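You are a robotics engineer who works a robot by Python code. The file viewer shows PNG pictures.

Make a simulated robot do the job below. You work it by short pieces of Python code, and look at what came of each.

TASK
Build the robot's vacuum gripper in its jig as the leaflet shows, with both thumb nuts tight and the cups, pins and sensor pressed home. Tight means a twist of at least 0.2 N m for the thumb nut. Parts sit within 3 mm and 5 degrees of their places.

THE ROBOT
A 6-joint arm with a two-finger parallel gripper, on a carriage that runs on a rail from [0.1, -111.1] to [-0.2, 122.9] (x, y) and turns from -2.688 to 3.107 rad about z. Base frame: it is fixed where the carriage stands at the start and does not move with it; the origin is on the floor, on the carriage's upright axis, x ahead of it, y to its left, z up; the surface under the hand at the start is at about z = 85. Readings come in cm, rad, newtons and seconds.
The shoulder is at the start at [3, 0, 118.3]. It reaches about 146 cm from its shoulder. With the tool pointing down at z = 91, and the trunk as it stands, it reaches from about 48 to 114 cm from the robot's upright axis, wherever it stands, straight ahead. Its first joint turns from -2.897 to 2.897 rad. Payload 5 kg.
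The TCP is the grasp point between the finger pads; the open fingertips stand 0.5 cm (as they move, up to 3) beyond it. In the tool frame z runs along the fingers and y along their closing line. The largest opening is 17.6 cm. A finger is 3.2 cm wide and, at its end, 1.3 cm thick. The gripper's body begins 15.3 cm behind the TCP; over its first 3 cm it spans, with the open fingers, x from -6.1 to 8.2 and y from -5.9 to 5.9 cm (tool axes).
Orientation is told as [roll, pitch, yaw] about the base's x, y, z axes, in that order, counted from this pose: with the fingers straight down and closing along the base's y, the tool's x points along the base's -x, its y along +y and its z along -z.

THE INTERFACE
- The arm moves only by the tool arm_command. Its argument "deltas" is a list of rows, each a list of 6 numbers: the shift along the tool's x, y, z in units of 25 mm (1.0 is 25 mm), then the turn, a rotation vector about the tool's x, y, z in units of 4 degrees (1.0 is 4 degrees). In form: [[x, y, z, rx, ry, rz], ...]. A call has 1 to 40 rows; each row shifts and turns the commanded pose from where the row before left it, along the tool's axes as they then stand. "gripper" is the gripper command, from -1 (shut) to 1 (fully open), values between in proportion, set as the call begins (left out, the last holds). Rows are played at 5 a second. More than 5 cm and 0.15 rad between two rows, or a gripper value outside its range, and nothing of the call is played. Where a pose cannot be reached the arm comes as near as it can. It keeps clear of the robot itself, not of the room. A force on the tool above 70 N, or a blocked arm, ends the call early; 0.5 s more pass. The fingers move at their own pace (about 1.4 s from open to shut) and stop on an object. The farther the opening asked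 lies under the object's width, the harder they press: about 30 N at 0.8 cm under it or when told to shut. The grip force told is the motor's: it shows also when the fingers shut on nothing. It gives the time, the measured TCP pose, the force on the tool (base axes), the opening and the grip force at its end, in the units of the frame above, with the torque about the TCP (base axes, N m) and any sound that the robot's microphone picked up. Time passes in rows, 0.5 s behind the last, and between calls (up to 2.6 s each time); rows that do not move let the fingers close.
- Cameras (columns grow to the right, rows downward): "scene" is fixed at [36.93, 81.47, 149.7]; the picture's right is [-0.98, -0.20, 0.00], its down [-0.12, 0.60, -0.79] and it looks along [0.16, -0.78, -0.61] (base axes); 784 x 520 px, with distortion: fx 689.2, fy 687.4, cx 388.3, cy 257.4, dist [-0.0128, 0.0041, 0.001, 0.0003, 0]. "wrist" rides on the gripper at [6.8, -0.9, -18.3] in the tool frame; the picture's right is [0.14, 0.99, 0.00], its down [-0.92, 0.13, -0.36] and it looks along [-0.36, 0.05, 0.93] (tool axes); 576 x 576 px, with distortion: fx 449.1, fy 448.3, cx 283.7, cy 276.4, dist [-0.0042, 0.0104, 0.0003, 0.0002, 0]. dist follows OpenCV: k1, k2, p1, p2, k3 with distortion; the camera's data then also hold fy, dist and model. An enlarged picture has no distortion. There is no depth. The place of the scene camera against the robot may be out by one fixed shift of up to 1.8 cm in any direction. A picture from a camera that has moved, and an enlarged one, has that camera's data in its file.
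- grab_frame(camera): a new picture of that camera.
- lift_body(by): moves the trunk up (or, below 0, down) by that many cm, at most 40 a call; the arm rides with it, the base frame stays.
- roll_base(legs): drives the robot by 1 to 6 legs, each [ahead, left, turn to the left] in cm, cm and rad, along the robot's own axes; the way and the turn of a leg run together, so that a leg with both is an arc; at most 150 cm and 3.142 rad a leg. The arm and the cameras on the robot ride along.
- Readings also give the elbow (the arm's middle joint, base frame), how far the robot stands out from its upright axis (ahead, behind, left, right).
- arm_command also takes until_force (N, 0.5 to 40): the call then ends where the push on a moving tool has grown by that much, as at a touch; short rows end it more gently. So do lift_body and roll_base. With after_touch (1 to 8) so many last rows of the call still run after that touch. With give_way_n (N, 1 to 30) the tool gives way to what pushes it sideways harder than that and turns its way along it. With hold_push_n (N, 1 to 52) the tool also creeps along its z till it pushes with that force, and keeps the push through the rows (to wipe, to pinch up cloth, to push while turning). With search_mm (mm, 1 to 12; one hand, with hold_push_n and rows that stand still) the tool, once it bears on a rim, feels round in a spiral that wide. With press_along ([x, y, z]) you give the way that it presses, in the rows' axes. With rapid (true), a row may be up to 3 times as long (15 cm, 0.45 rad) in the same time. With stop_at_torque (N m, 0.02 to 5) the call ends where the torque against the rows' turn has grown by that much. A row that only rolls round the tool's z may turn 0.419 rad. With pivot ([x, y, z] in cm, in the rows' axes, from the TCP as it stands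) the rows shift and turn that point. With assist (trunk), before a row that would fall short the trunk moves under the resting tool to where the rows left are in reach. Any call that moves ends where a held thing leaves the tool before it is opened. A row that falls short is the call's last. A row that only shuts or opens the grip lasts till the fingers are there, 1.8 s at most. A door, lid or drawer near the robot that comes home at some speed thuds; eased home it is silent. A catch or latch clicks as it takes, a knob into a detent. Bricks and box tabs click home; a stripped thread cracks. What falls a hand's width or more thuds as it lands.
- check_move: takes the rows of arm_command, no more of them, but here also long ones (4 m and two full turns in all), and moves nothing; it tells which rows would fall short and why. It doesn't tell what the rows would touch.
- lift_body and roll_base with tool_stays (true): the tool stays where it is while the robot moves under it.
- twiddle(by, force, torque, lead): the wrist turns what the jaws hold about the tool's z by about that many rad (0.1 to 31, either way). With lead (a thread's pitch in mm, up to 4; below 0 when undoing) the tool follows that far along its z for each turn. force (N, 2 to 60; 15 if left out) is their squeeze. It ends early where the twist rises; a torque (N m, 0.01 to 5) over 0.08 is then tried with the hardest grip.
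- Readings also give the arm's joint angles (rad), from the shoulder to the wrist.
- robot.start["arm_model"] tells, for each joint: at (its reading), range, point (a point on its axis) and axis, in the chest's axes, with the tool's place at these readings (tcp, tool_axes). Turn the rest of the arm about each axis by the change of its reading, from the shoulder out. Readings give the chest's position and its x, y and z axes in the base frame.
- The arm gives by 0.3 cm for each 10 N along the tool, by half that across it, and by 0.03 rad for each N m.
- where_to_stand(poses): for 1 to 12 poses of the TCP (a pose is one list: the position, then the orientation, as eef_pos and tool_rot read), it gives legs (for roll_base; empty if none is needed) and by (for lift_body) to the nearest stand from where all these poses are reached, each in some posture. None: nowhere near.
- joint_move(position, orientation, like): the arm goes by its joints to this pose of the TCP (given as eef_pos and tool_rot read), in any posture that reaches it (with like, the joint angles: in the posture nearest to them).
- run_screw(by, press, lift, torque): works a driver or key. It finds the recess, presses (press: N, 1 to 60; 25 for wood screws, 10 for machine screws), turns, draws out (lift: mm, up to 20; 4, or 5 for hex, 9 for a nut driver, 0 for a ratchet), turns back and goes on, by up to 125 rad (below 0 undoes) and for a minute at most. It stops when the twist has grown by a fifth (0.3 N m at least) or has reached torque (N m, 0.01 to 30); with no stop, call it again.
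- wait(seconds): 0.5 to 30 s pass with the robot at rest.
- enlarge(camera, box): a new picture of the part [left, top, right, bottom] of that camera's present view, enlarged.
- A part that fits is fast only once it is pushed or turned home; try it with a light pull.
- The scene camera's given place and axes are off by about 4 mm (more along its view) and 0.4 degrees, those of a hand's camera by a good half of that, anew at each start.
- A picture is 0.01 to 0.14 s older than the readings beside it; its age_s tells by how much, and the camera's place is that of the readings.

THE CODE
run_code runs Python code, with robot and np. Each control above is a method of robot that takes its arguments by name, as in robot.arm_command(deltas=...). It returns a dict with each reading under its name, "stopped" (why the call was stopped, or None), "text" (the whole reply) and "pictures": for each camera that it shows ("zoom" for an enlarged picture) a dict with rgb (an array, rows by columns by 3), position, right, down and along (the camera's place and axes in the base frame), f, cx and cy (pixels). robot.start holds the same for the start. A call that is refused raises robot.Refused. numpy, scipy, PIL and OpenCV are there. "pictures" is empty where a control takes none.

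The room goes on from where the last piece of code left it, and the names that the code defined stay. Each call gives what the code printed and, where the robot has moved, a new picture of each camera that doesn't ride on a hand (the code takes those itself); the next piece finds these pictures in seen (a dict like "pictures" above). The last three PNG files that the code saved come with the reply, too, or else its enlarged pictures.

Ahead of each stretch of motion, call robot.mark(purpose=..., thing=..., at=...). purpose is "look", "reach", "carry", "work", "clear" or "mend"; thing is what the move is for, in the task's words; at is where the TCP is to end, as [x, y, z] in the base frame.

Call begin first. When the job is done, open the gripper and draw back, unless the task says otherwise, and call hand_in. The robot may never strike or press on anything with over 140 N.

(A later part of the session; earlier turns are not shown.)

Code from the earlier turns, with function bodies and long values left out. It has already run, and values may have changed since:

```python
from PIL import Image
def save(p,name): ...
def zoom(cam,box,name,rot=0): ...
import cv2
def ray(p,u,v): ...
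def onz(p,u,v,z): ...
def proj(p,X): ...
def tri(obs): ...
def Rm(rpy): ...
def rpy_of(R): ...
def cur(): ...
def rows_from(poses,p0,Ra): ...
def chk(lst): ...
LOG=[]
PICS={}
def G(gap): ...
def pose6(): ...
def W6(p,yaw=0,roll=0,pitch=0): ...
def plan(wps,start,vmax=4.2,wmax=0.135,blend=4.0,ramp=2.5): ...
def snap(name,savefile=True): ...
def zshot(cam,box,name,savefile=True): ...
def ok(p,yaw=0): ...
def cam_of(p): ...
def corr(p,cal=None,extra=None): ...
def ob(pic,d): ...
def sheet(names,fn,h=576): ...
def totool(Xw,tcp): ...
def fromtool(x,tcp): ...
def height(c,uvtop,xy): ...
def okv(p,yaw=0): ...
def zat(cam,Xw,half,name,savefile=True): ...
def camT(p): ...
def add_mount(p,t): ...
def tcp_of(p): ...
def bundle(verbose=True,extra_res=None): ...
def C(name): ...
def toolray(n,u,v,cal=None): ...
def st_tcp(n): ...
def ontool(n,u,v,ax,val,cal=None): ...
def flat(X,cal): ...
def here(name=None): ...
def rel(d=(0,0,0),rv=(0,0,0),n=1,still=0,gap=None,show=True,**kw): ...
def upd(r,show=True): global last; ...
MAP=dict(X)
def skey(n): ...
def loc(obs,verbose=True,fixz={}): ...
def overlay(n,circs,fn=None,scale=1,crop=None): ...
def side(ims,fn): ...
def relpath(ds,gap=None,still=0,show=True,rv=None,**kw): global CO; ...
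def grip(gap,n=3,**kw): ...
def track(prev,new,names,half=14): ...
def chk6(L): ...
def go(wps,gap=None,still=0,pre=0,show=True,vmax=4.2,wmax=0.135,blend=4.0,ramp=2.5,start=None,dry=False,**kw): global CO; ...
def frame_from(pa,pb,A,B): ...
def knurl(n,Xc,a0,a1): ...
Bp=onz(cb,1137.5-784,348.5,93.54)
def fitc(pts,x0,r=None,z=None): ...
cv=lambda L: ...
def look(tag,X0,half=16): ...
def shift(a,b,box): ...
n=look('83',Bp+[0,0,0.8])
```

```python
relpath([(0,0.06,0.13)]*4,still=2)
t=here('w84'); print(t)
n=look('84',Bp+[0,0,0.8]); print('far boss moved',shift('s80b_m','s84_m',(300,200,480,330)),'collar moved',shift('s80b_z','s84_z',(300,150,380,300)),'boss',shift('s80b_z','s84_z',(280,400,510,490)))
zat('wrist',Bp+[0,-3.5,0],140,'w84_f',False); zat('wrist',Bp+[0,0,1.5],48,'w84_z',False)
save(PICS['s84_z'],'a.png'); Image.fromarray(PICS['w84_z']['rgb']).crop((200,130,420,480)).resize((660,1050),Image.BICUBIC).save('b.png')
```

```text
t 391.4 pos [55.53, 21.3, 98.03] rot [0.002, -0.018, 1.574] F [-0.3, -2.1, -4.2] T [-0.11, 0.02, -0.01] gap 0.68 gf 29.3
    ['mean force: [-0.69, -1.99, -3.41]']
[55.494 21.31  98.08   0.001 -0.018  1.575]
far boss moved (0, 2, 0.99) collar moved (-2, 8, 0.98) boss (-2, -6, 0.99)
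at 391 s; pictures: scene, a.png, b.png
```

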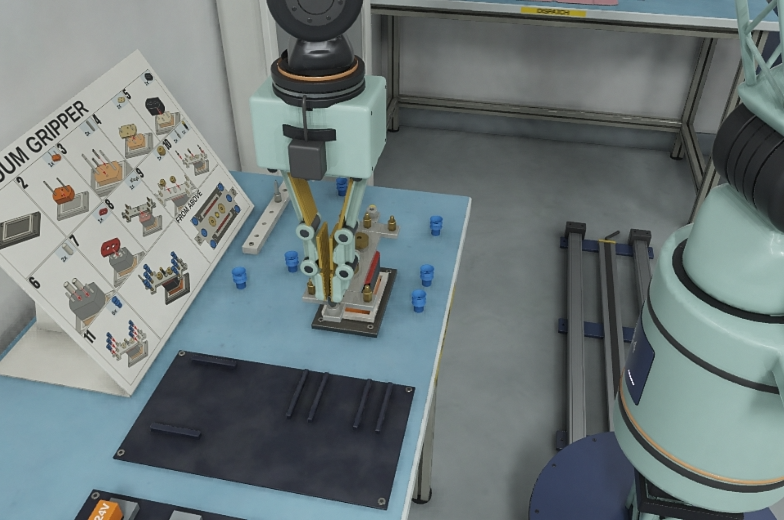

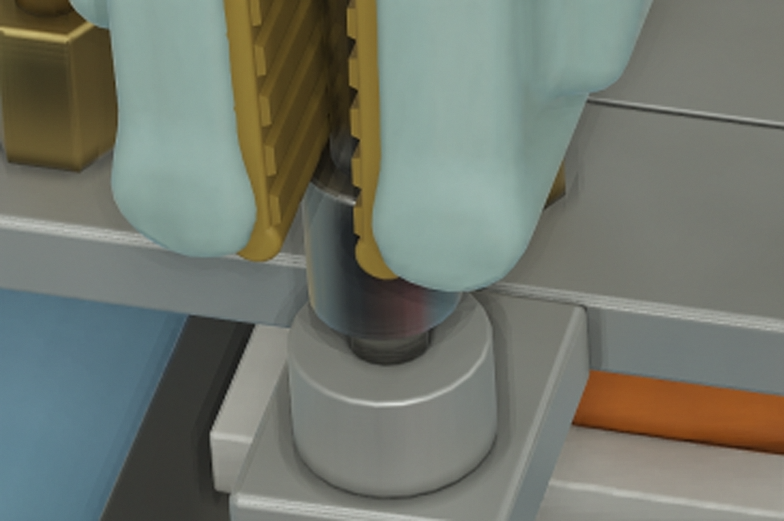

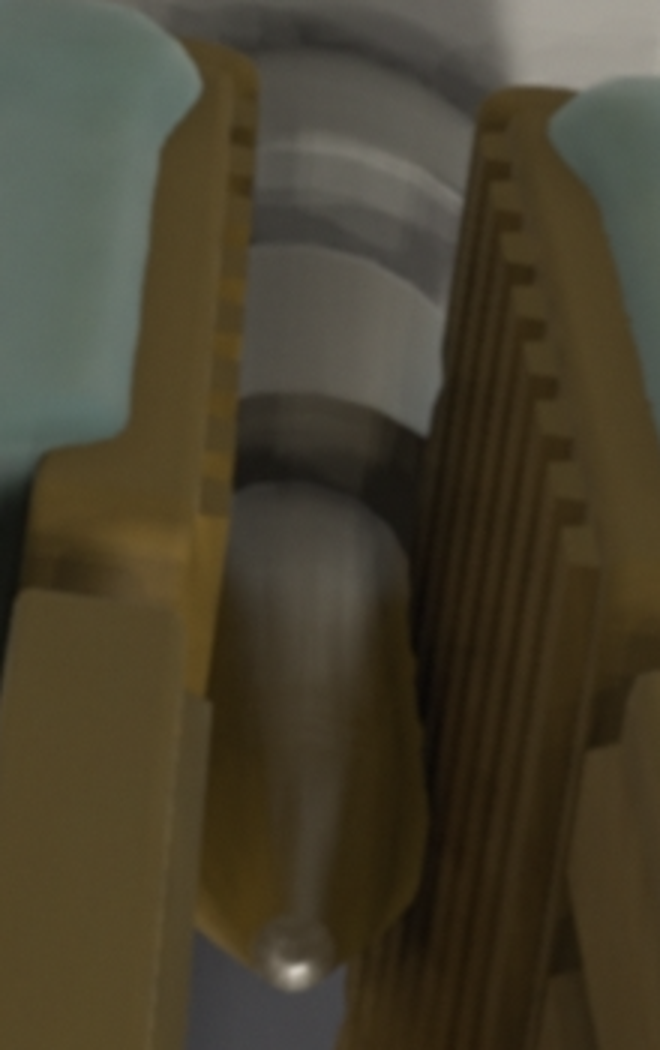

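```python
st=here(); st[2]+=0.1; st[1]+=0.03
go([W6((55.55,21.22,98.1),0.0)],start=st,gap=2.0,pre=2,still=1)
t=here('w85')
zat('wrist',Bp+[0,-2.5,0],150,'w85_f')
zat('wrist',Bp+[0,0,2.5],55,'w85_z',False); zat('scene',Bp+[0,0,1.5],30,'s85_z',False); sheet(['w85_z','s85_z'],'a.png')
```

```text
t 396.7 pos [55.45, 21.07, 97.92] rot [-0.001, 0.0, -0.003] F [-0.2, 0.3, 0.5] T [0.06, 0.01, -0.01] gap 2.01 gf 0.1
    err [-0.062 -0.158 -0.134 -0.    -0.    -0.004]
at 397 s; pictures: scene, w85_f.png, a.png
```

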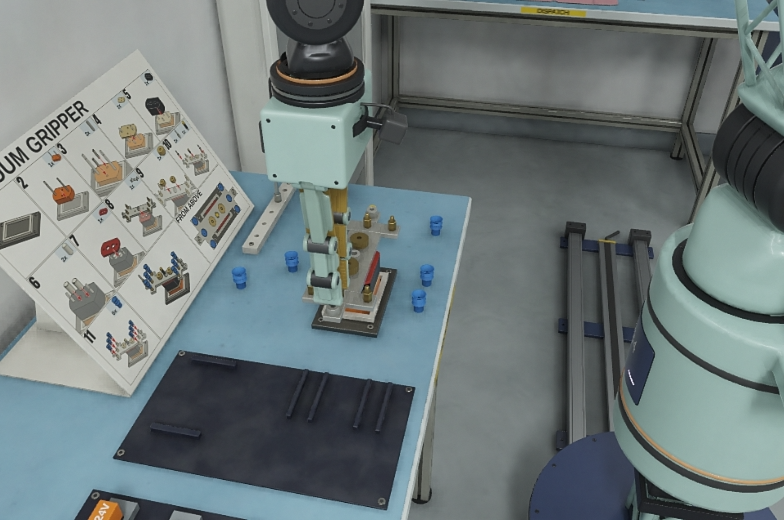

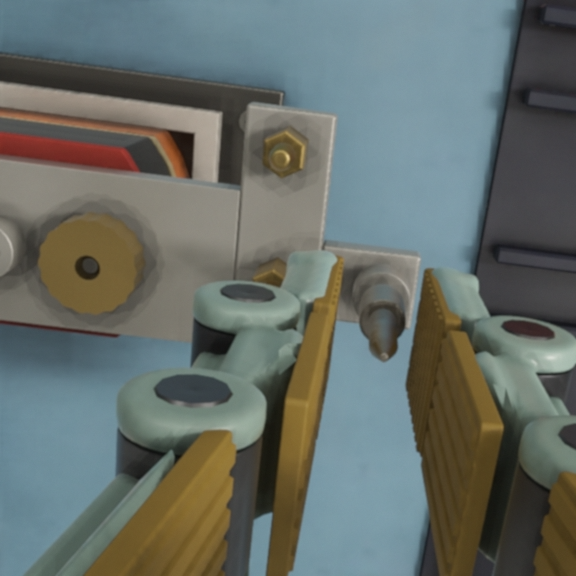

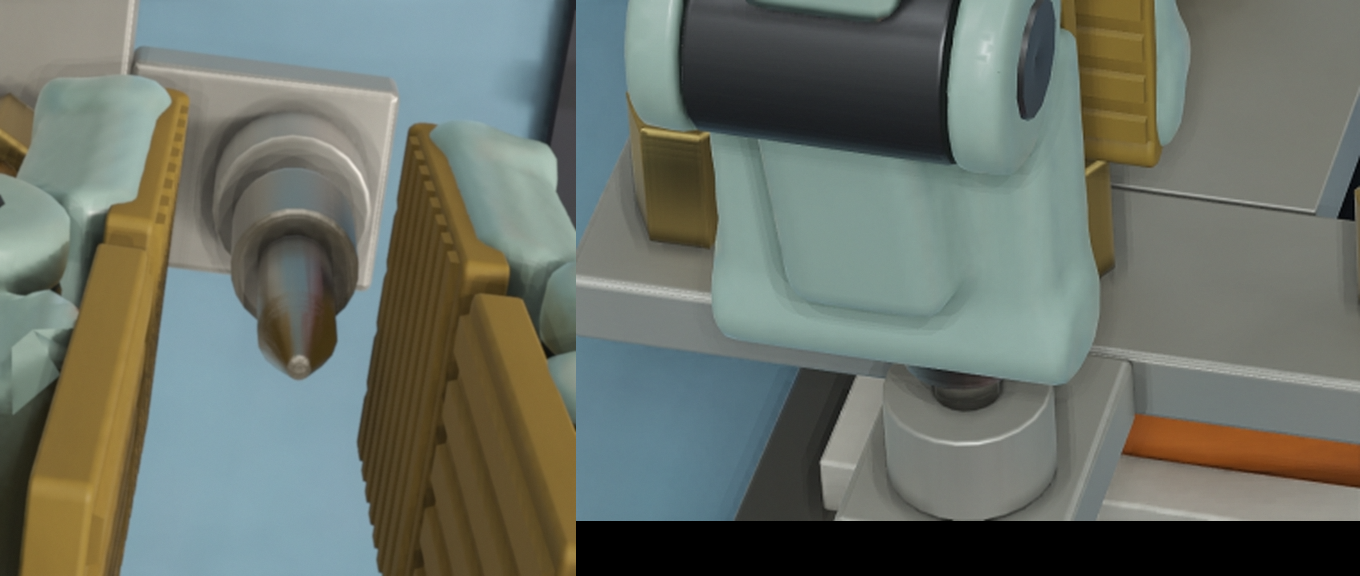

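```python
MAP['Bp']=onz(C('s85_z'),967-576,385,93.54); print(MAP['Bp'])
Xn,t85=loc({'w85_f':dict(B6=(281,157.5)),'w85_z':dict(fa_=(188,96)),'s85_z':dict(fa_=(1158-576,157))})
b=fitc({'w85_z':[(216,205),(240,158),(295,134),(345,160),(369,210)]},[55.5,21.2,93.54,0.8],z=93.54); print('boss',b,totool(b[0][:3],t85))
b=fitc({'w85_z':[(231,270),(250,226),(297,208),(340,228),(359,270)]},[55.5,21.2,95.4,0.6],z=95.39); print('collar',b,totool(b[0][:3],t85))
print('tip',onz(C('w85_z'),299.5,365,98.03),totool(onz(C('w85_z'),299.5,365,98.03),t85))
```

```text
[55.595 21.237 93.54 ]
stn [ 0.015 -0.045 -0.024 -0.629 -0.196  0.204] tcp [55.545 20.999 97.988 -0.    -0.    -0.005] {'w85_f': 0.7, 'w85_z': 0.2, 's85_z': 0.2}
   fa_ [54.004 20.019 95.581] tool [ 1.537 -0.988  2.407]
boss (array([55.543, 21.204, 93.54 ,  0.765]), 0.02486195562060145) [0.004 0.206 4.448]
collar (array([55.569, 21.205, 95.39 ,  0.595]), 0.01043147709006198) [-0.022  0.206  2.598]
tip [55.532 21.2   98.03 ] [ 0.014  0.2   -0.042]
at 397 s; pictures: none, as the robot has not moved
```

```python
CO=np.array([0,0,-0.002])
relpath([(0.02,0.1,0.0)],still=3,gap=0)
look('86',Bp+[0,0,0.8])
def prog(tag,ref='86'):
    n=look(tag,Bp+[0,0,0.8]); print('far boss',shift('s%s_m'%ref,'s%s_m'%tag,(300,200,480,330)),'finger',shift('s%s_z'%ref,'s%s_z'%tag,(150,100,520,270)),'boss',shift('s%s_z'%ref,'s%s_z'%tag,(280,400,510,490)))
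    sheet(n,'a.png')
relpath([(0,-0.025,-0.12)]*4,still=2)
prog('87')
```

```text
t 397.6 pos [55.65, 21.2, 97.88] rot [0.0, 0.0, -0.001] F [-0.8, 0.5, 0.5] T [0.08, 0.02, 0.01] gap 0.65 gf 28.7
    ['mean force: [-0.1, 0.86, 0.28]']
t 398.9 pos [55.56, 21.14, 97.88] rot [0.005, 0.0, -0.002] F [-0.2, 3.1, 8.7] T [0.16, 0.01, -0.03] gap 0.65 gf 28.9
    ['mean force: [-1.43, 2.63, 7.84]']
far boss (21, -1, 0.93) finger (-14, 4, 0.94) boss (-15, 3, 0.99)
at 399 s; pictures: scene, a.png
```

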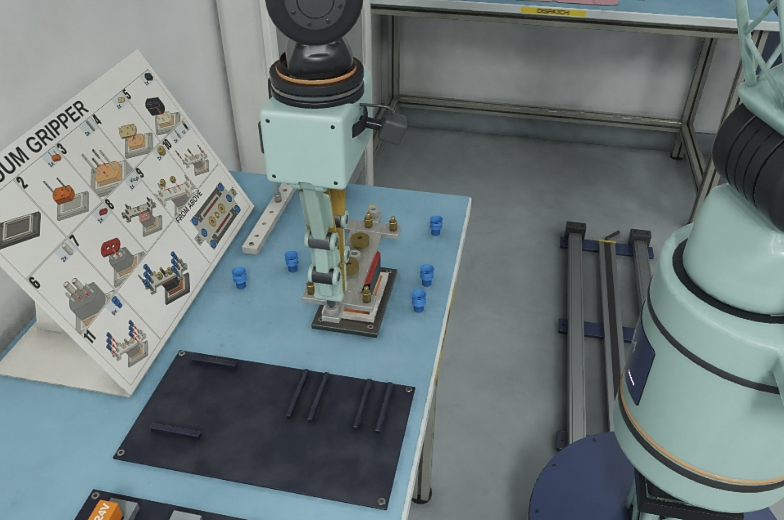

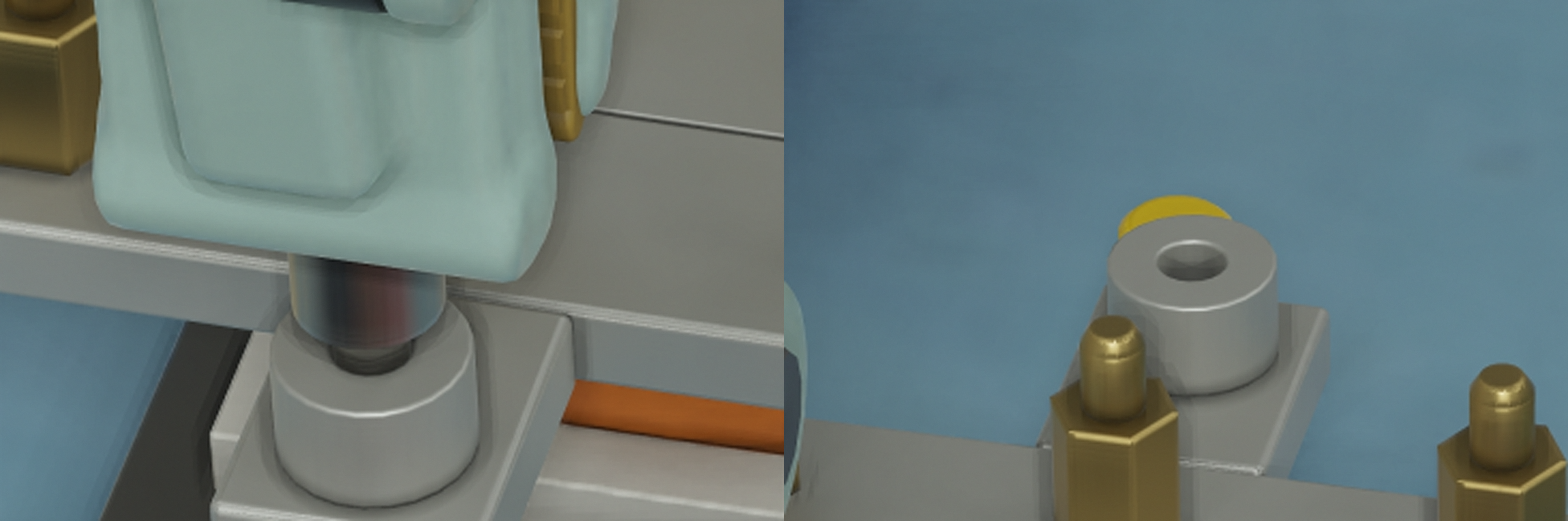

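```python
relpath([(-0.01,-0.035,-0.1)]*3,still=2)
prog('88')
```

```text
t 400.0 pos [55.64, 21.3, 97.59] rot [0.005, -0.002, -0.003] F [0.1, 3.5, 7.9] T [0.2, 0.02, 0.0] gap 0.65 gf 29.2
    ['mean force: [-0.42, 4.91, 7.37]', 'heard: snap']
far boss (23, 1, 0.93) finger (-10, 31, 0.92) boss (-15, -3, 0.98)
at 400 s; pictures: scene, a.png
```

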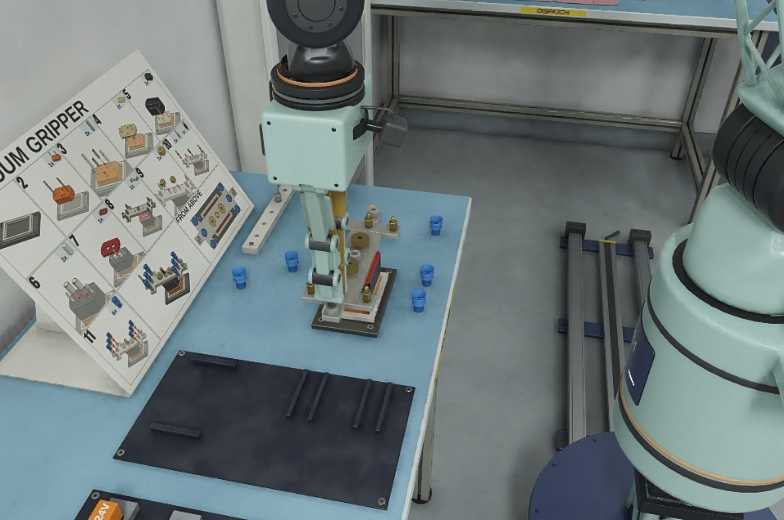

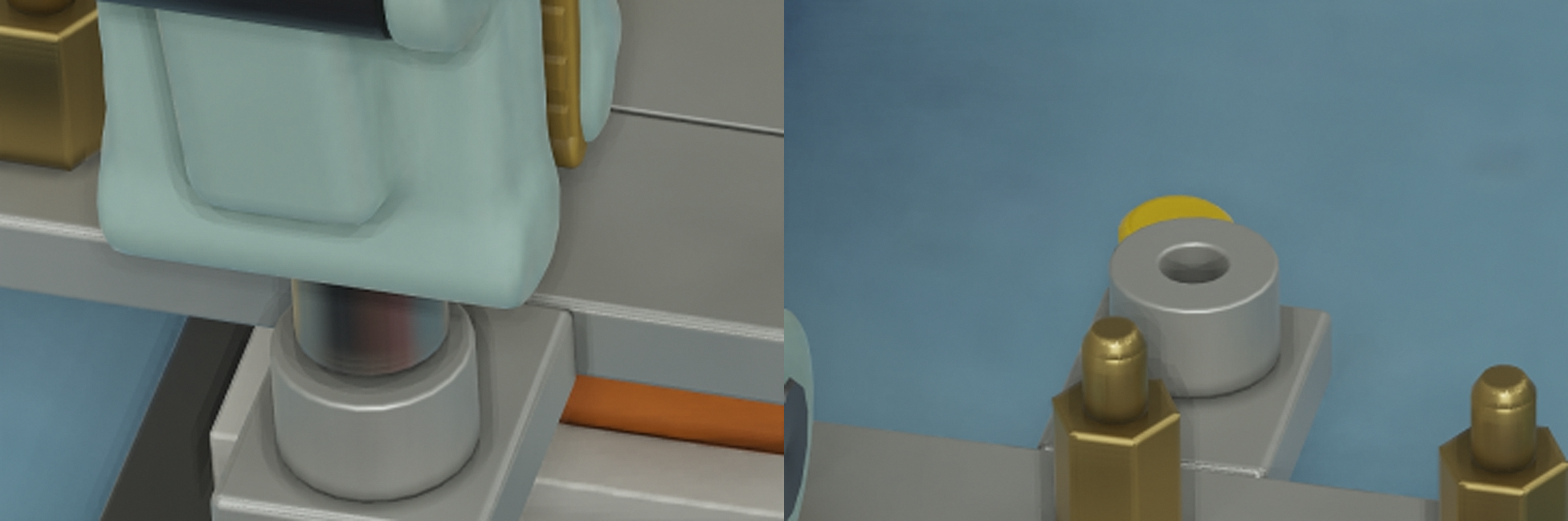

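```python
zat('scene',(55.7,21.2,94.3),2.2,'s89a','a.png')
```

```text
at 400 s; pictures: s89a.png
```

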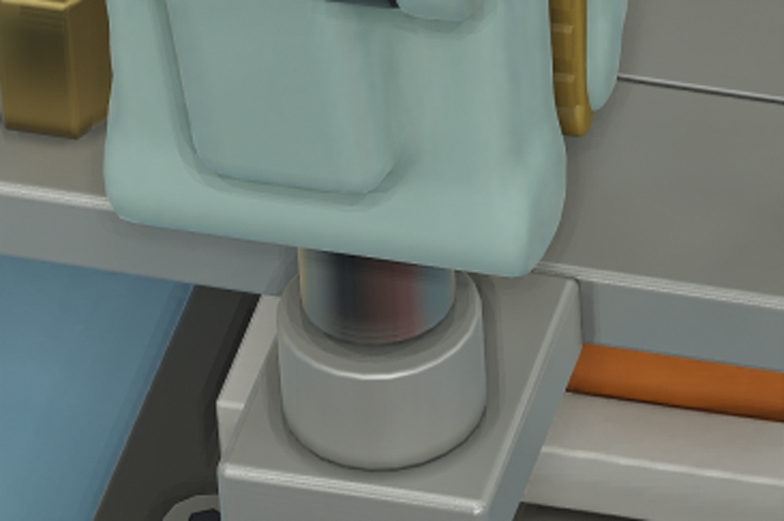

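```python
robot.mark(purpose='work',thing='locating pin',at=[55.6,21.2,97.4])
relpath([(0,-0.03,-0.1)]*2,still=2); prog('89')
```

```text
t 400.9 pos [55.54, 21.15, 97.42] rot [0.006, -0.002, -0.003] F [-0.4, 5.9, 10.6] T [0.3, 0.04, -0.03] gap 0.65 gf 29.2
    ['mean force: [-0.15, 5.05, 10.38]']
far boss (25, -4, 0.93) finger (-11, 39, 0.91) boss (-15, -5, 0.98)
at 401 s; pictures: scene, a.png
```

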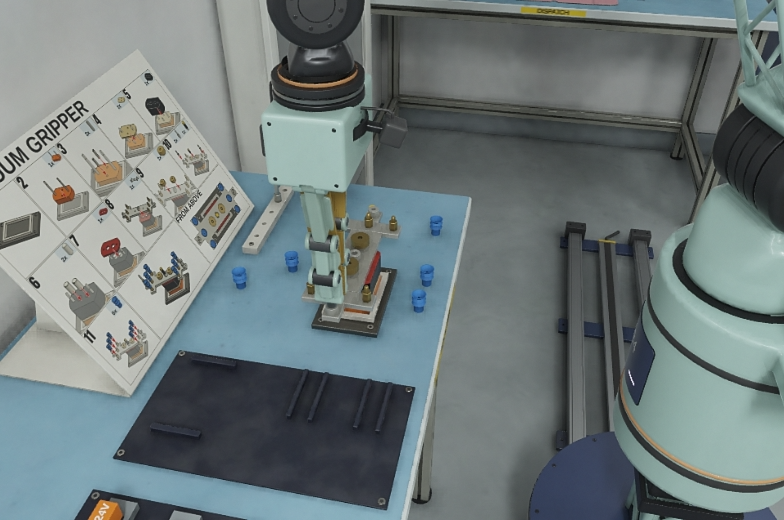

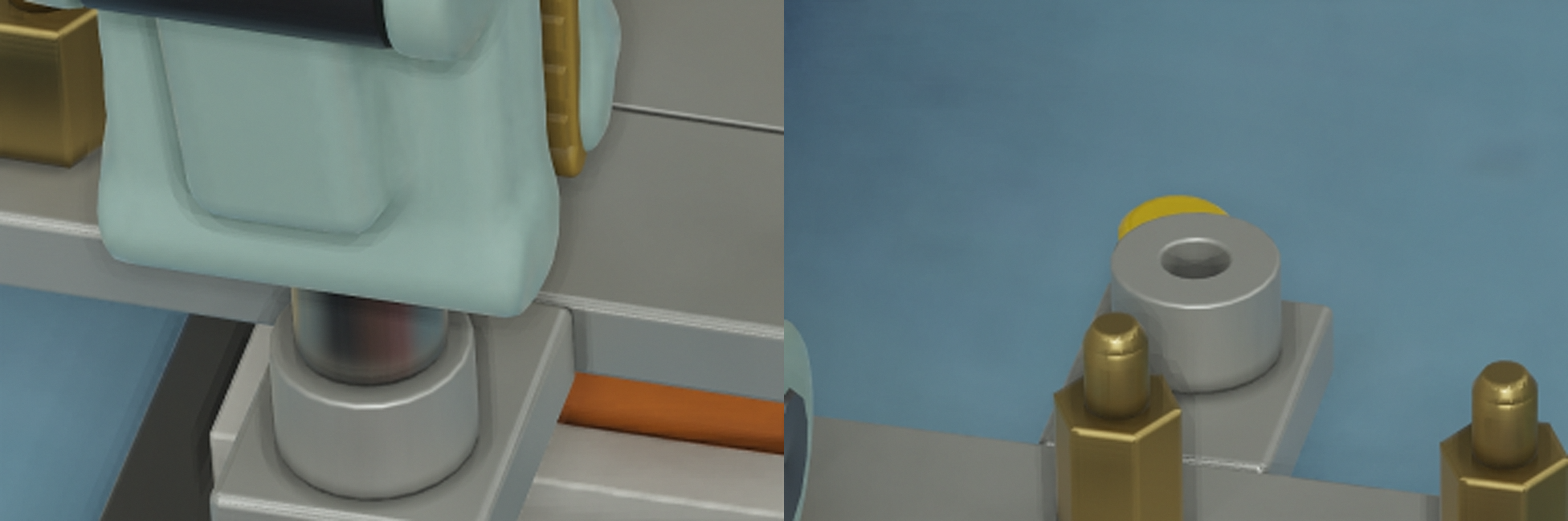

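```python
relpath([(0,-0.04,-0.1)]*2,still=2); prog('90')
```

```text
t 401.8 pos [55.52, 21.16, 97.38] rot [0.012, -0.006, -0.003] F [0.7, 8.9, 14.7] T [0.3, -0.02, 0.01] gap 0.65 gf 28.9
    ['mean force: [0.44, 8.25, 14.84]']
far boss (25, -9, 0.92) finger (-8, 44, 0.92) boss (-15, -1, 0.98)
at 402 s; pictures: scene, a.png
```

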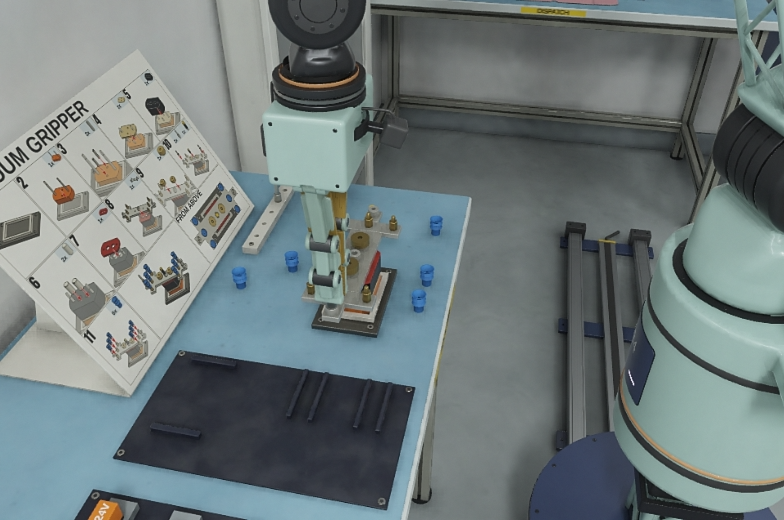

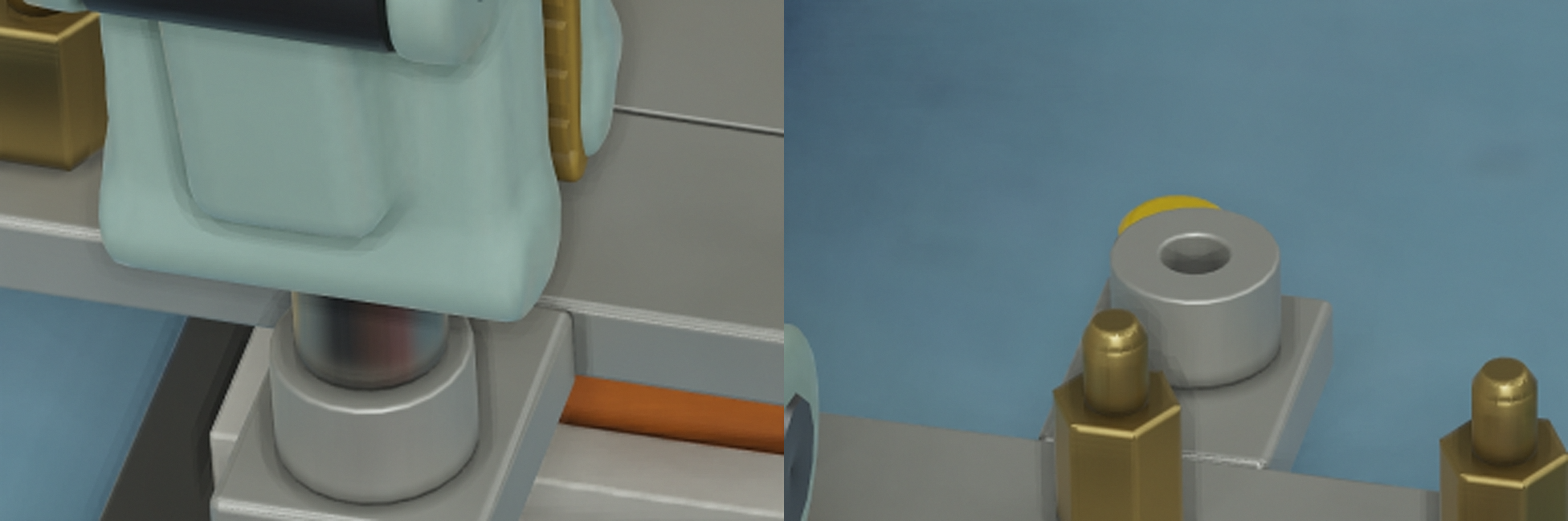

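```python
robot.mark(purpose='work',thing='locating pin',at=[55.6,21.25,97.5])
relpath([(0,0.065,0.17)]*4+[(0,0,0.1)],still=2); prog('91')
```

```text
t 403.9 pos [55.46, 21.14, 97.67] rot [-0.002, 0.0, -0.003] F [-0.1, -1.2, -0.1] T [-0.05, -0.02, 0.01] gap 0.65 gf 28.7
    ['mean force: [-0.12, -0.73, -0.08]']
far boss (20, -2, 0.92) finger (6, 16, 0.91) boss (4, -35, 0.97)
at 404 s; pictures: scene, a.png
```

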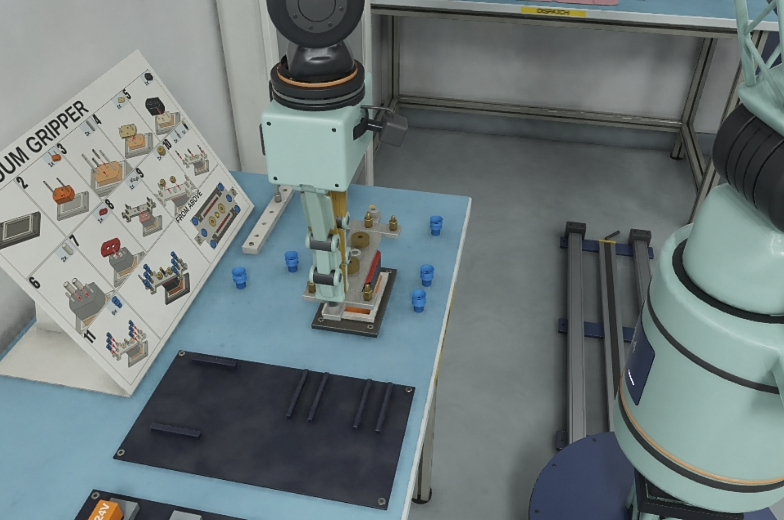

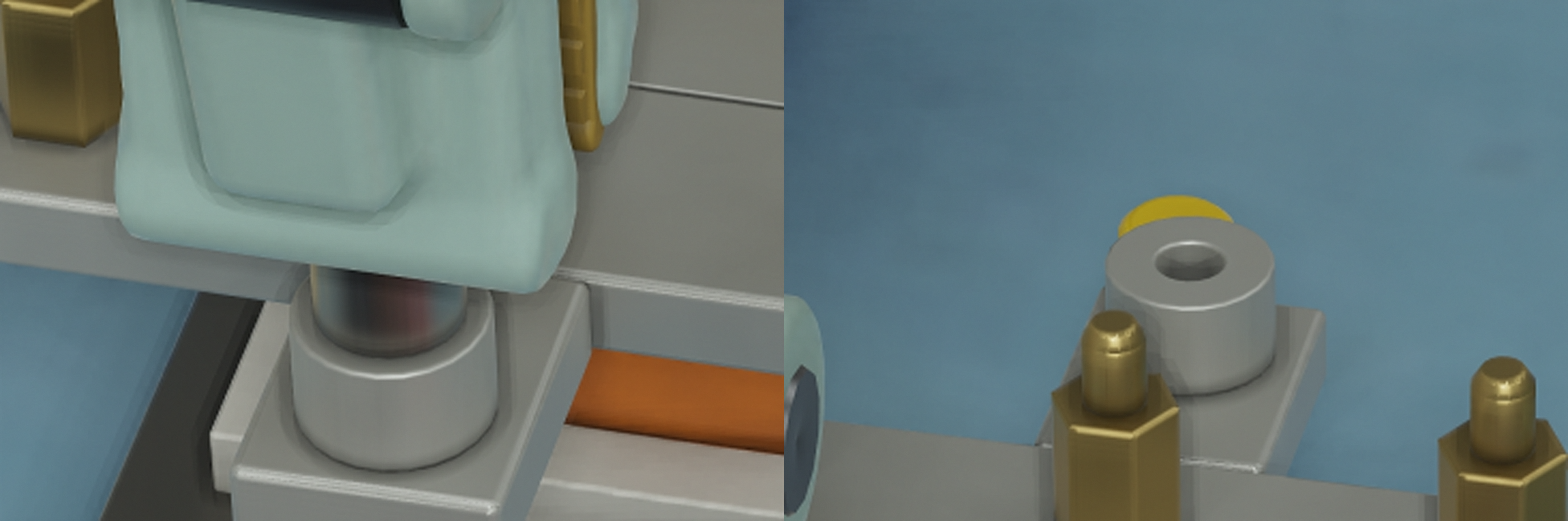

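```python
for l in LOG[-16:]: print(l['time'],l['eef_pos'],l['tool_rot'],l['wrist_force'],l['ft_torque'],l['finger_gap'])
print([k for k in PICS if k.startswith('s')][-40:])
zat('scene',(55.6,15,89),50,'s91_w',False)
zat('scene',(55.6,17,87),25,'s91_b',False)
sheet(['s91_w','s91_b'],'a.png')
```

```text
380.4 [55.33, 21.28, 97.56] [-0.006, 0.002, 1.574] [-0.4, -1.5, 3.6] [-0.06, -0.02, 0.02] 0.68
381.6 [55.41, 21.33, 97.6] [-0.006, 0.003, 1.574] [0.8, -1.9, 3.5] [-0.12, 0.04, 0.02] 0.68
384.7 [55.41, 21.3, 98.88] [-0.003, 0.001, 1.575] [0.1, 0.3, -0.8] [0.0, 0.01, -0.02] 0.68
385.4 [55.59, 21.18, 98.54] [0.0, -0.022, 1.574] [-0.9, 0.8, 0.8] [-0.04, -0.01, -0.02] 0.68
387.4 [55.44, 21.19, 98.25] [0.0, -0.02, 1.574] [0.8, 0.7, 0.2] [-0.04, -0.02, 0.01] 0.68
388.2 [55.46, 21.16, 98.2] [0.0, -0.024, 1.573] [-0.5, 2.2, 4.1] [0.14, 0.06, 0.0] 0.68
389.3 [55.52, 21.2, 97.92] [-0.002, -0.024, 1.573] [0.8, 1.5, 6.9] [0.03, -0.08, 0.0] 0.68
390.1 [55.41, 21.27, 97.82] [-0.002, -0.024, 1.573] [1.1, 1.7, 6.6] [0.09, 0.02, -0.02] 0.68
391.4 [55.53, 21.3, 98.03] [0.002, -0.018, 1.574] [-0.3, -2.1, -4.2] [-0.11, 0.02, -0.01] 0.68
396.7 [55.45, 21.07, 97.92] [-0.001, 0.0, -0.003] [-0.2, 0.3, 0.5] [0.06, 0.01, -0.01] 2.01
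397.6 [55.65, 21.2, 97.88] [0.0, 0.0, -0.001] [-0.8, 0.5, 0.5] [0.08, 0.02, 0.01] 0.65
398.9 [55.56, 21.14, 97.88] [0.005, 0.0, -0.002] [-0.2, 3.1, 8.7] [0.16, 0.01, -0.03] 0.65
400.0 [55.64, 21.3, 97.59] [0.005, -0.002, -0.003] [0.1, 3.5, 7.9] [0.2, 0.02, 0.0] 0.65
400.9 [55.54, 21.15, 97.42] [0.006, -0.002, -0.003] [-0.4, 5.9, 10.6] [0.3, 0.04, -0.03] 0.65
401.8 [55.52, 21.16, 97.38] [0.012, -0.006, -0.003] [0.7, 8.9, 14.7] [0.3, -0.02, 0.01] 0.65
403.9 [55.46, 21.14, 97.67] [-0.002, 0.0, -0.003] [-0.1, -1.2, -0.1] [-0.05, -0.02, 0.01] 0.65
['s72_a', 's72_b', 's73_p', 's75_p', 's76_p', 's76_all', 's76_a', 's77_all', 's77_a', 's77_p', 's78_all', 's78_a', 's78_p', 's78_z', 's79_z', 's80_z', 's80b_z', 's80b_m', 's81_z', 's81_m', 's82_z', 's82_m', 's83_z', 's83_m', 's84_z', 's84_m', 's85_z', 's86_z', 's86_m', 's87_z', 's87_m', 's88_z', 's88_m', 's89a', 's89_z', 's89_m', 's90_z', 's90_m', 's91_z', 's91_m']
at 404 s; pictures: a.png
```

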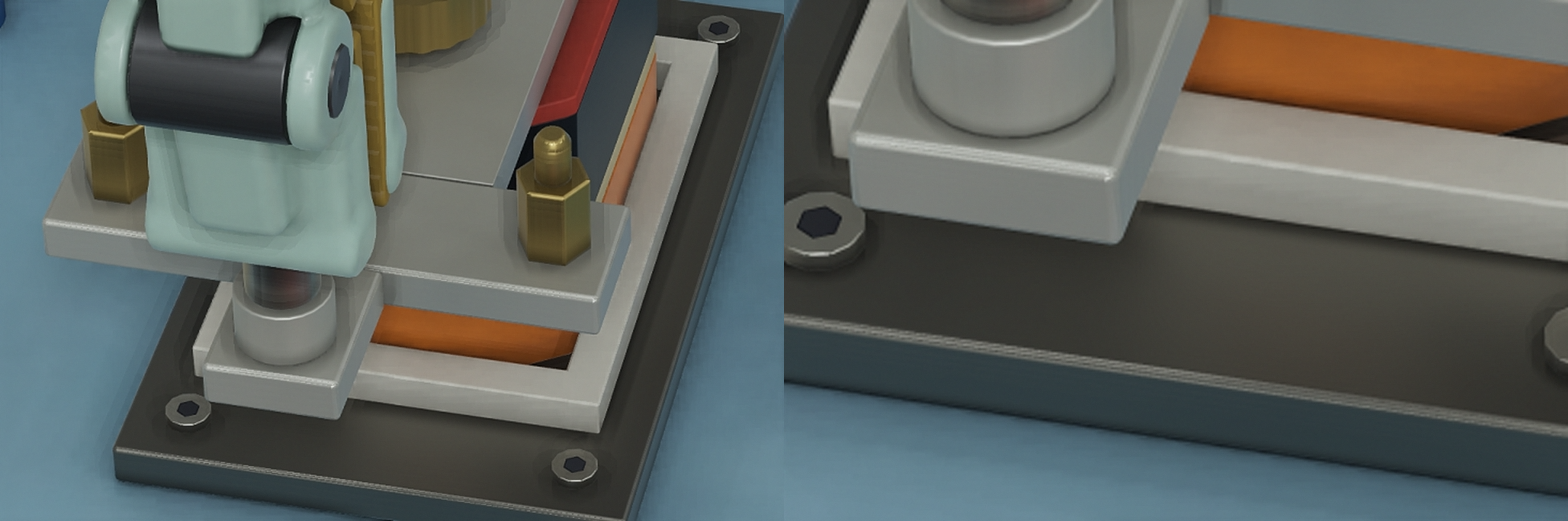

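```python
for k in ['s75_p','s76_p','s77_p','s78_p','s78_z','s84_z','s85_z','s86_z','s90_z','s91_z']:
    c=C(k); print(k, proj(c,[55.6,21.2,93.54]).round(0), proj(c,[55.6,22.0,93.54]).round(0))
sheet(['s76_p','s78_z','s84_z','s85_z','s86_z','s91_z'],'a.png')
```

```text
s75_p [[394. 399.]] [[374. 448.]]
s76_p [[389. 329.]] [[370. 378.]]
s77_p [[389. 329.]] [[370. 378.]]
s78_p [[392. 365.]] [[372. 414.]]
s78_z [[387. 338.]] [[359. 406.]]
s84_z [[387. 338.]] [[359. 406.]]
s85_z [[392. 382.]] [[368. 439.]]
s86_z [[387. 338.]] [[359. 406.]]
s90_z [[387. 338.]] [[359. 406.]]
s91_z [[387. 338.]] [[359. 406.]]
at 404 s; pictures: none, as the robot has not moved
```

```python
from PIL import Image
ims=[PICS[k]['rgb'] for k in ['s76_p','s78_z','s84_z','s85_z','s86_z','s91_z']]
Image.fromarray(np.vstack([np.hstack(ims[:2]),np.hstack(ims[2:4]),np.hstack(ims[4:])]).astype('uint8')).save('b.png')
```

```text
at 404 s; pictures: b.png
```

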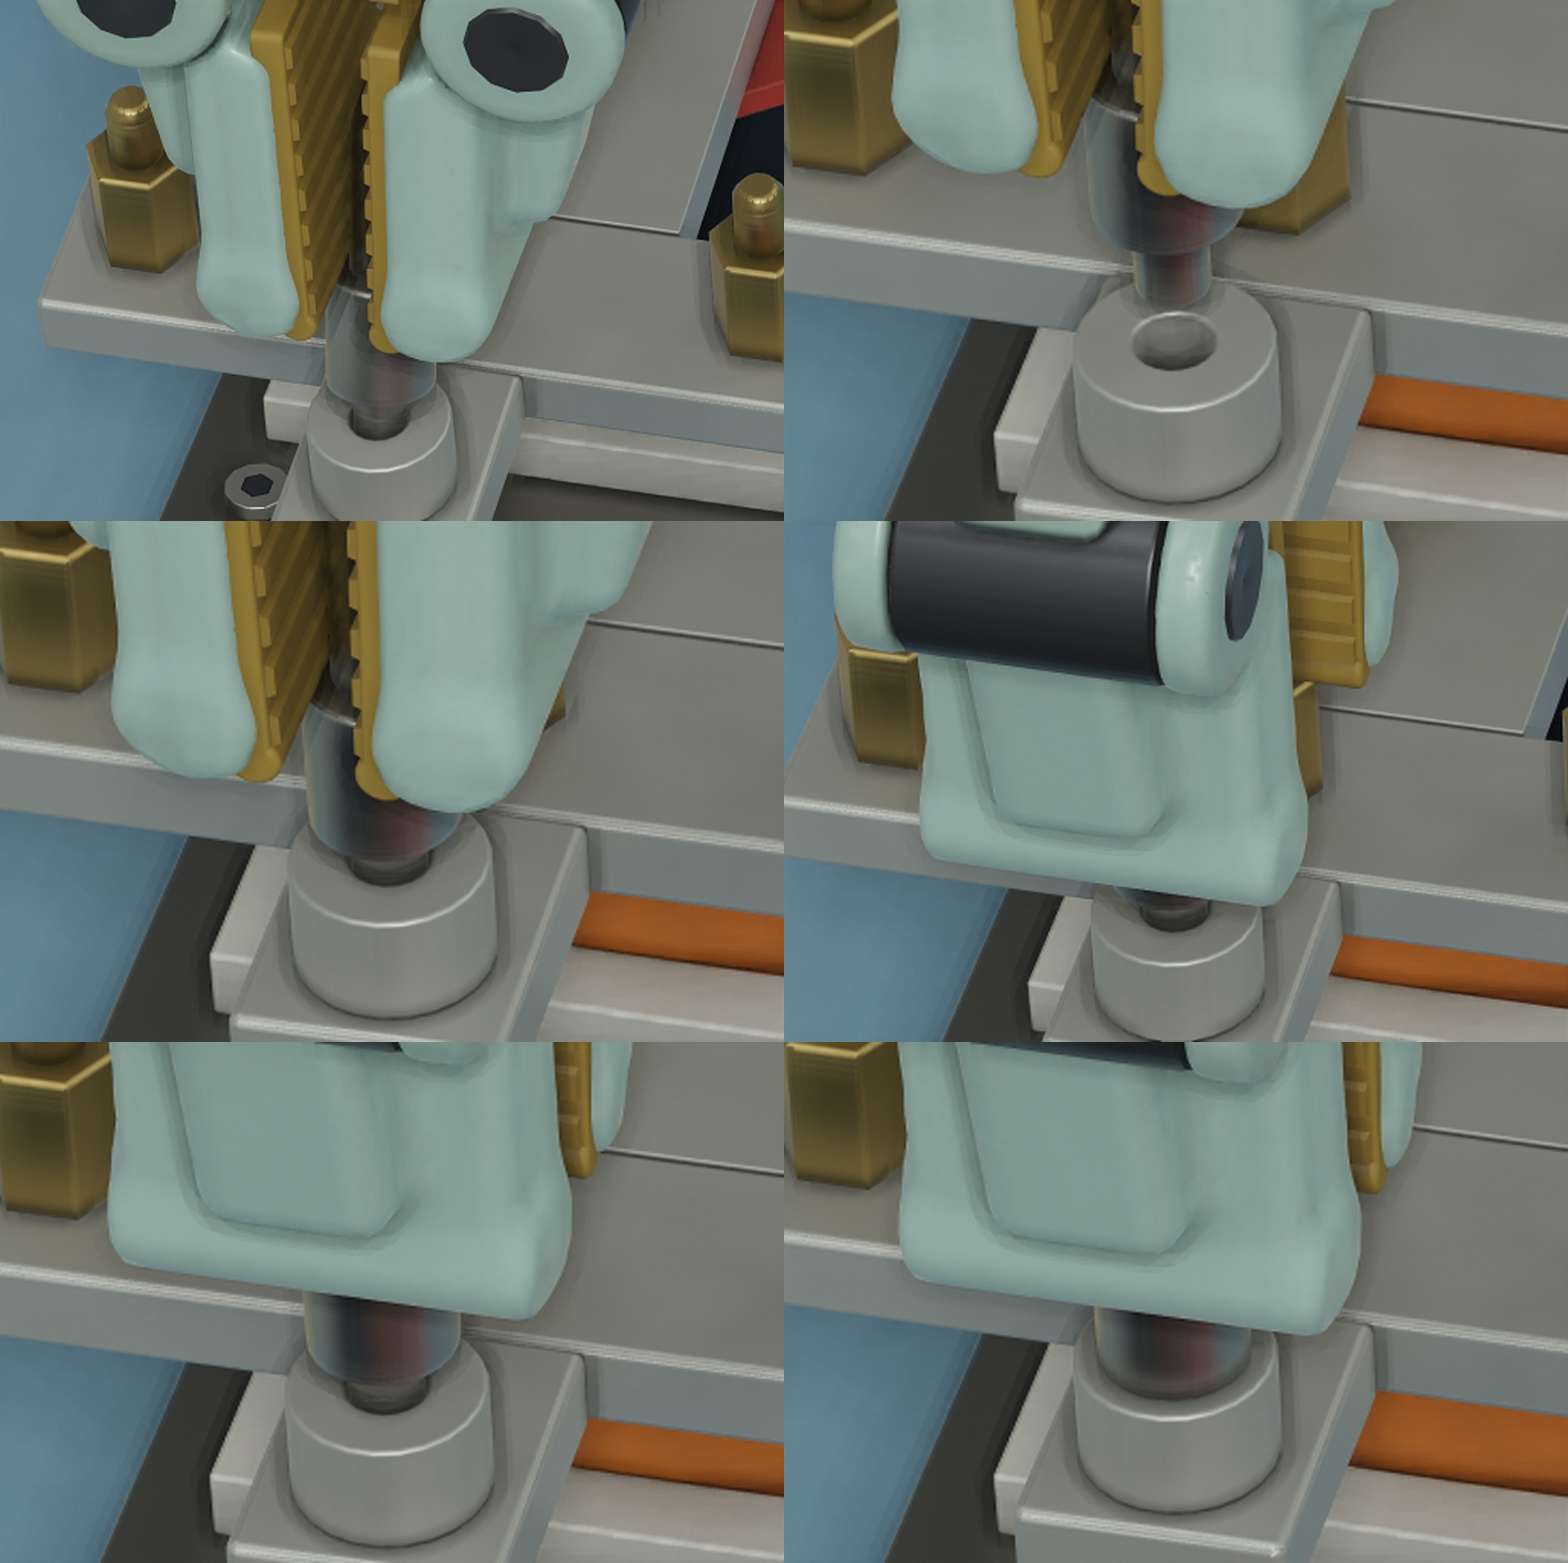

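```python
relpath([(0.03,0.0,-0.13)]*2,still=2); prog('92')
```

```text
t 404.8 pos [55.45, 21.25, 97.57] rot [0.0, -0.002, -0.003] F [-0.5, 1.8, -0.9] T [0.03, 0.01, 0.0] gap 0.65 gf 29.3
    ['mean force: [0.02, 1.18, 0.32]']
far boss (22, -3, 0.93) finger (-11, 39, 0.91) boss (-13, -10, 0.99)
at 405 s; pictures: scene, a.png
```

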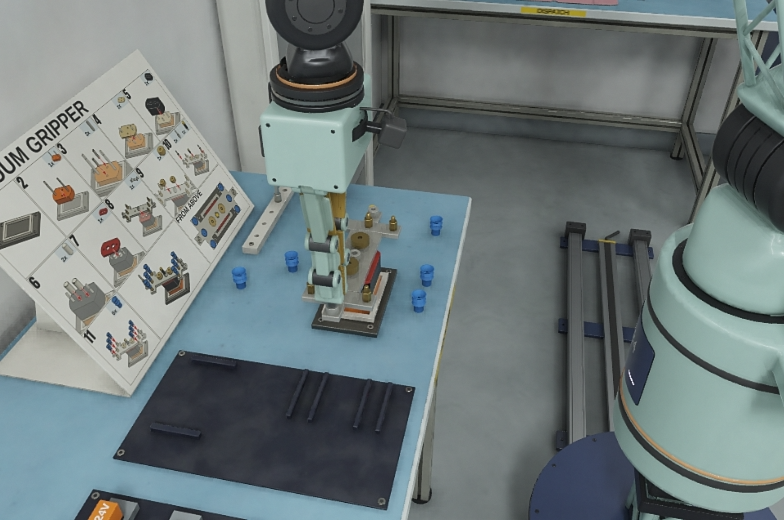

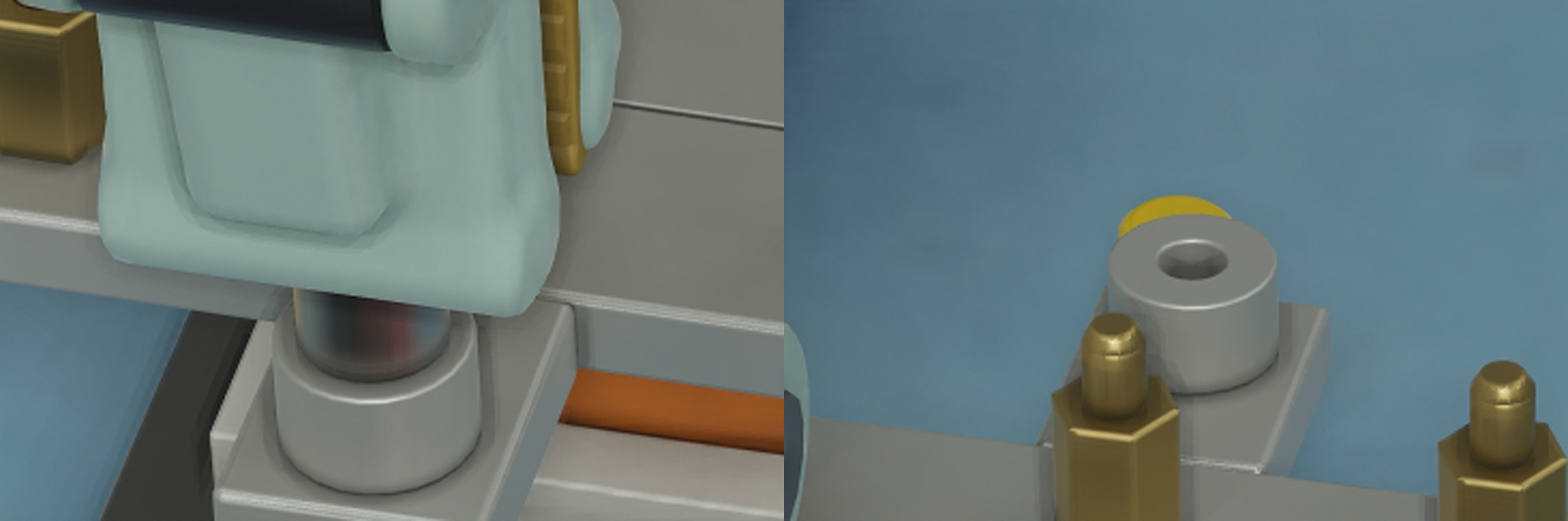

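```python
robot.mark(purpose='clear',thing='locating pin',at=[55.55,21.2,101.5])
t=here(); print(t.round(3))
Q=go([W6([t[0],t[1],102.5],0),W6([68,-2,101],0),W6([73.98,-9.82,97],0),W6([73.98,-9.82,93.8],0)],dry=True,blend=2.0)
print(np.array(Q)[:8,:3].round(2))
robot.mark(purpose='reach',thing='locating pin 2',at=[73.98,-9.82,93.8])
go([W6([t[0],t[1],102.5],0),W6([68,-2,101],0),W6([73.98,-9.82,97],0),W6([73.98,-9.82,93.8],0)],gap=2.0,pre=3,blend=2.0,still=1)
print(here('w93').round(3))
zat('scene',[73.98,-9.82,89.5],30,'s93_p',False); zat('scene',[55.6,21.2,94.34],16,'s93_z',False); zat('scene',[55.6,-0.4,93.5],16,'s93_m',False)
zat('wrist',[73.98,-9.82,89.5],70,'w93_z',False)
sheet(['s93_p','w93_z','s93_z','s93_m'],'a.png')
print('far boss',shift('s86_m','s93_m',(300,200,480,330)),'boss',shift('s86_z','s93_z',(280,400,510,490)))
```

```text
[55.58  21.176 97.519  0.001 -0.001 -0.004]
13 every row is in reach
[[ 55.58  21.18  98.35]
 [ 55.59  21.16 100.85]
 [ 57.05  18.42 102.32]
 [ 59.03  14.74 102.08]
 [ 61.    11.06 101.85]
 [ 62.97   7.38 101.61]
 [ 64.95   3.7  101.37]
 [ 66.92   0.01 101.13]]
t 409.5 pos [74.07, -9.86, 93.66] rot [0.0, 0.0, -0.003] F [-0.2, 0.7, -0.1] T [0.0, -0.05, 0.05] gap 2.01 gf 0.1
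    err [ 0.059 -0.082 -0.166 -0.     0.    -0.002]
[74.039 -9.902 93.634 -0.     0.    -0.002]
far boss (23, -3, 0.92) boss (-2, -10, 0.98)
at 409 s; pictures: scene
```

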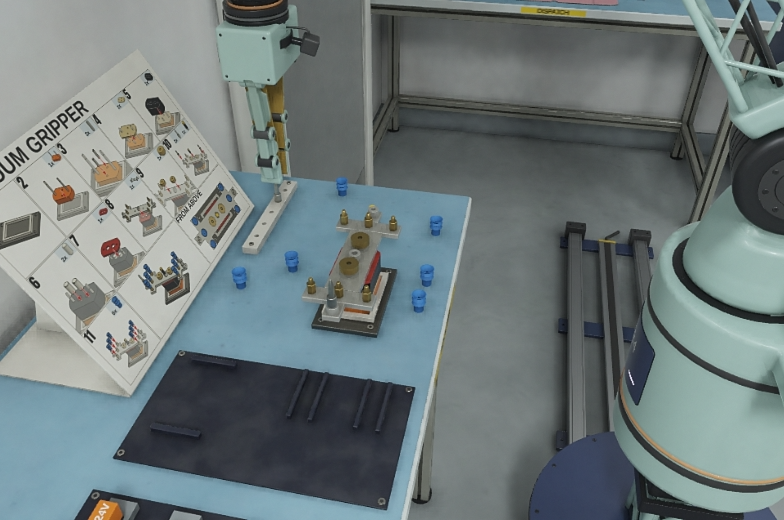

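```python
def grid(names,fn,cols=2):
    ims=[PICS[k]['rgb'] if isinstance(k,str) else k for k in names]
    H=max(i.shape[0] for i in ims); Wd=max(i.shape[1] for i in ims); n=len(ims); R_=(n+cols-1)//cols
    out=np.zeros((R_*H,cols*Wd,3),'uint8')
    for i,im in enumerate(ims): out[(i//cols)*H:(i//cols)*H+im.shape[0],(i%cols)*Wd:(i%cols)*Wd+im.shape[1]]=im
    Image.fromarray(out).save(fn); print('cell',Wd,H)
grid(['s93_p','w93_z','s93_z','s93_m'],'b.png')
```

```text
cell 784 576
at 409 s; pictures: b.png
```

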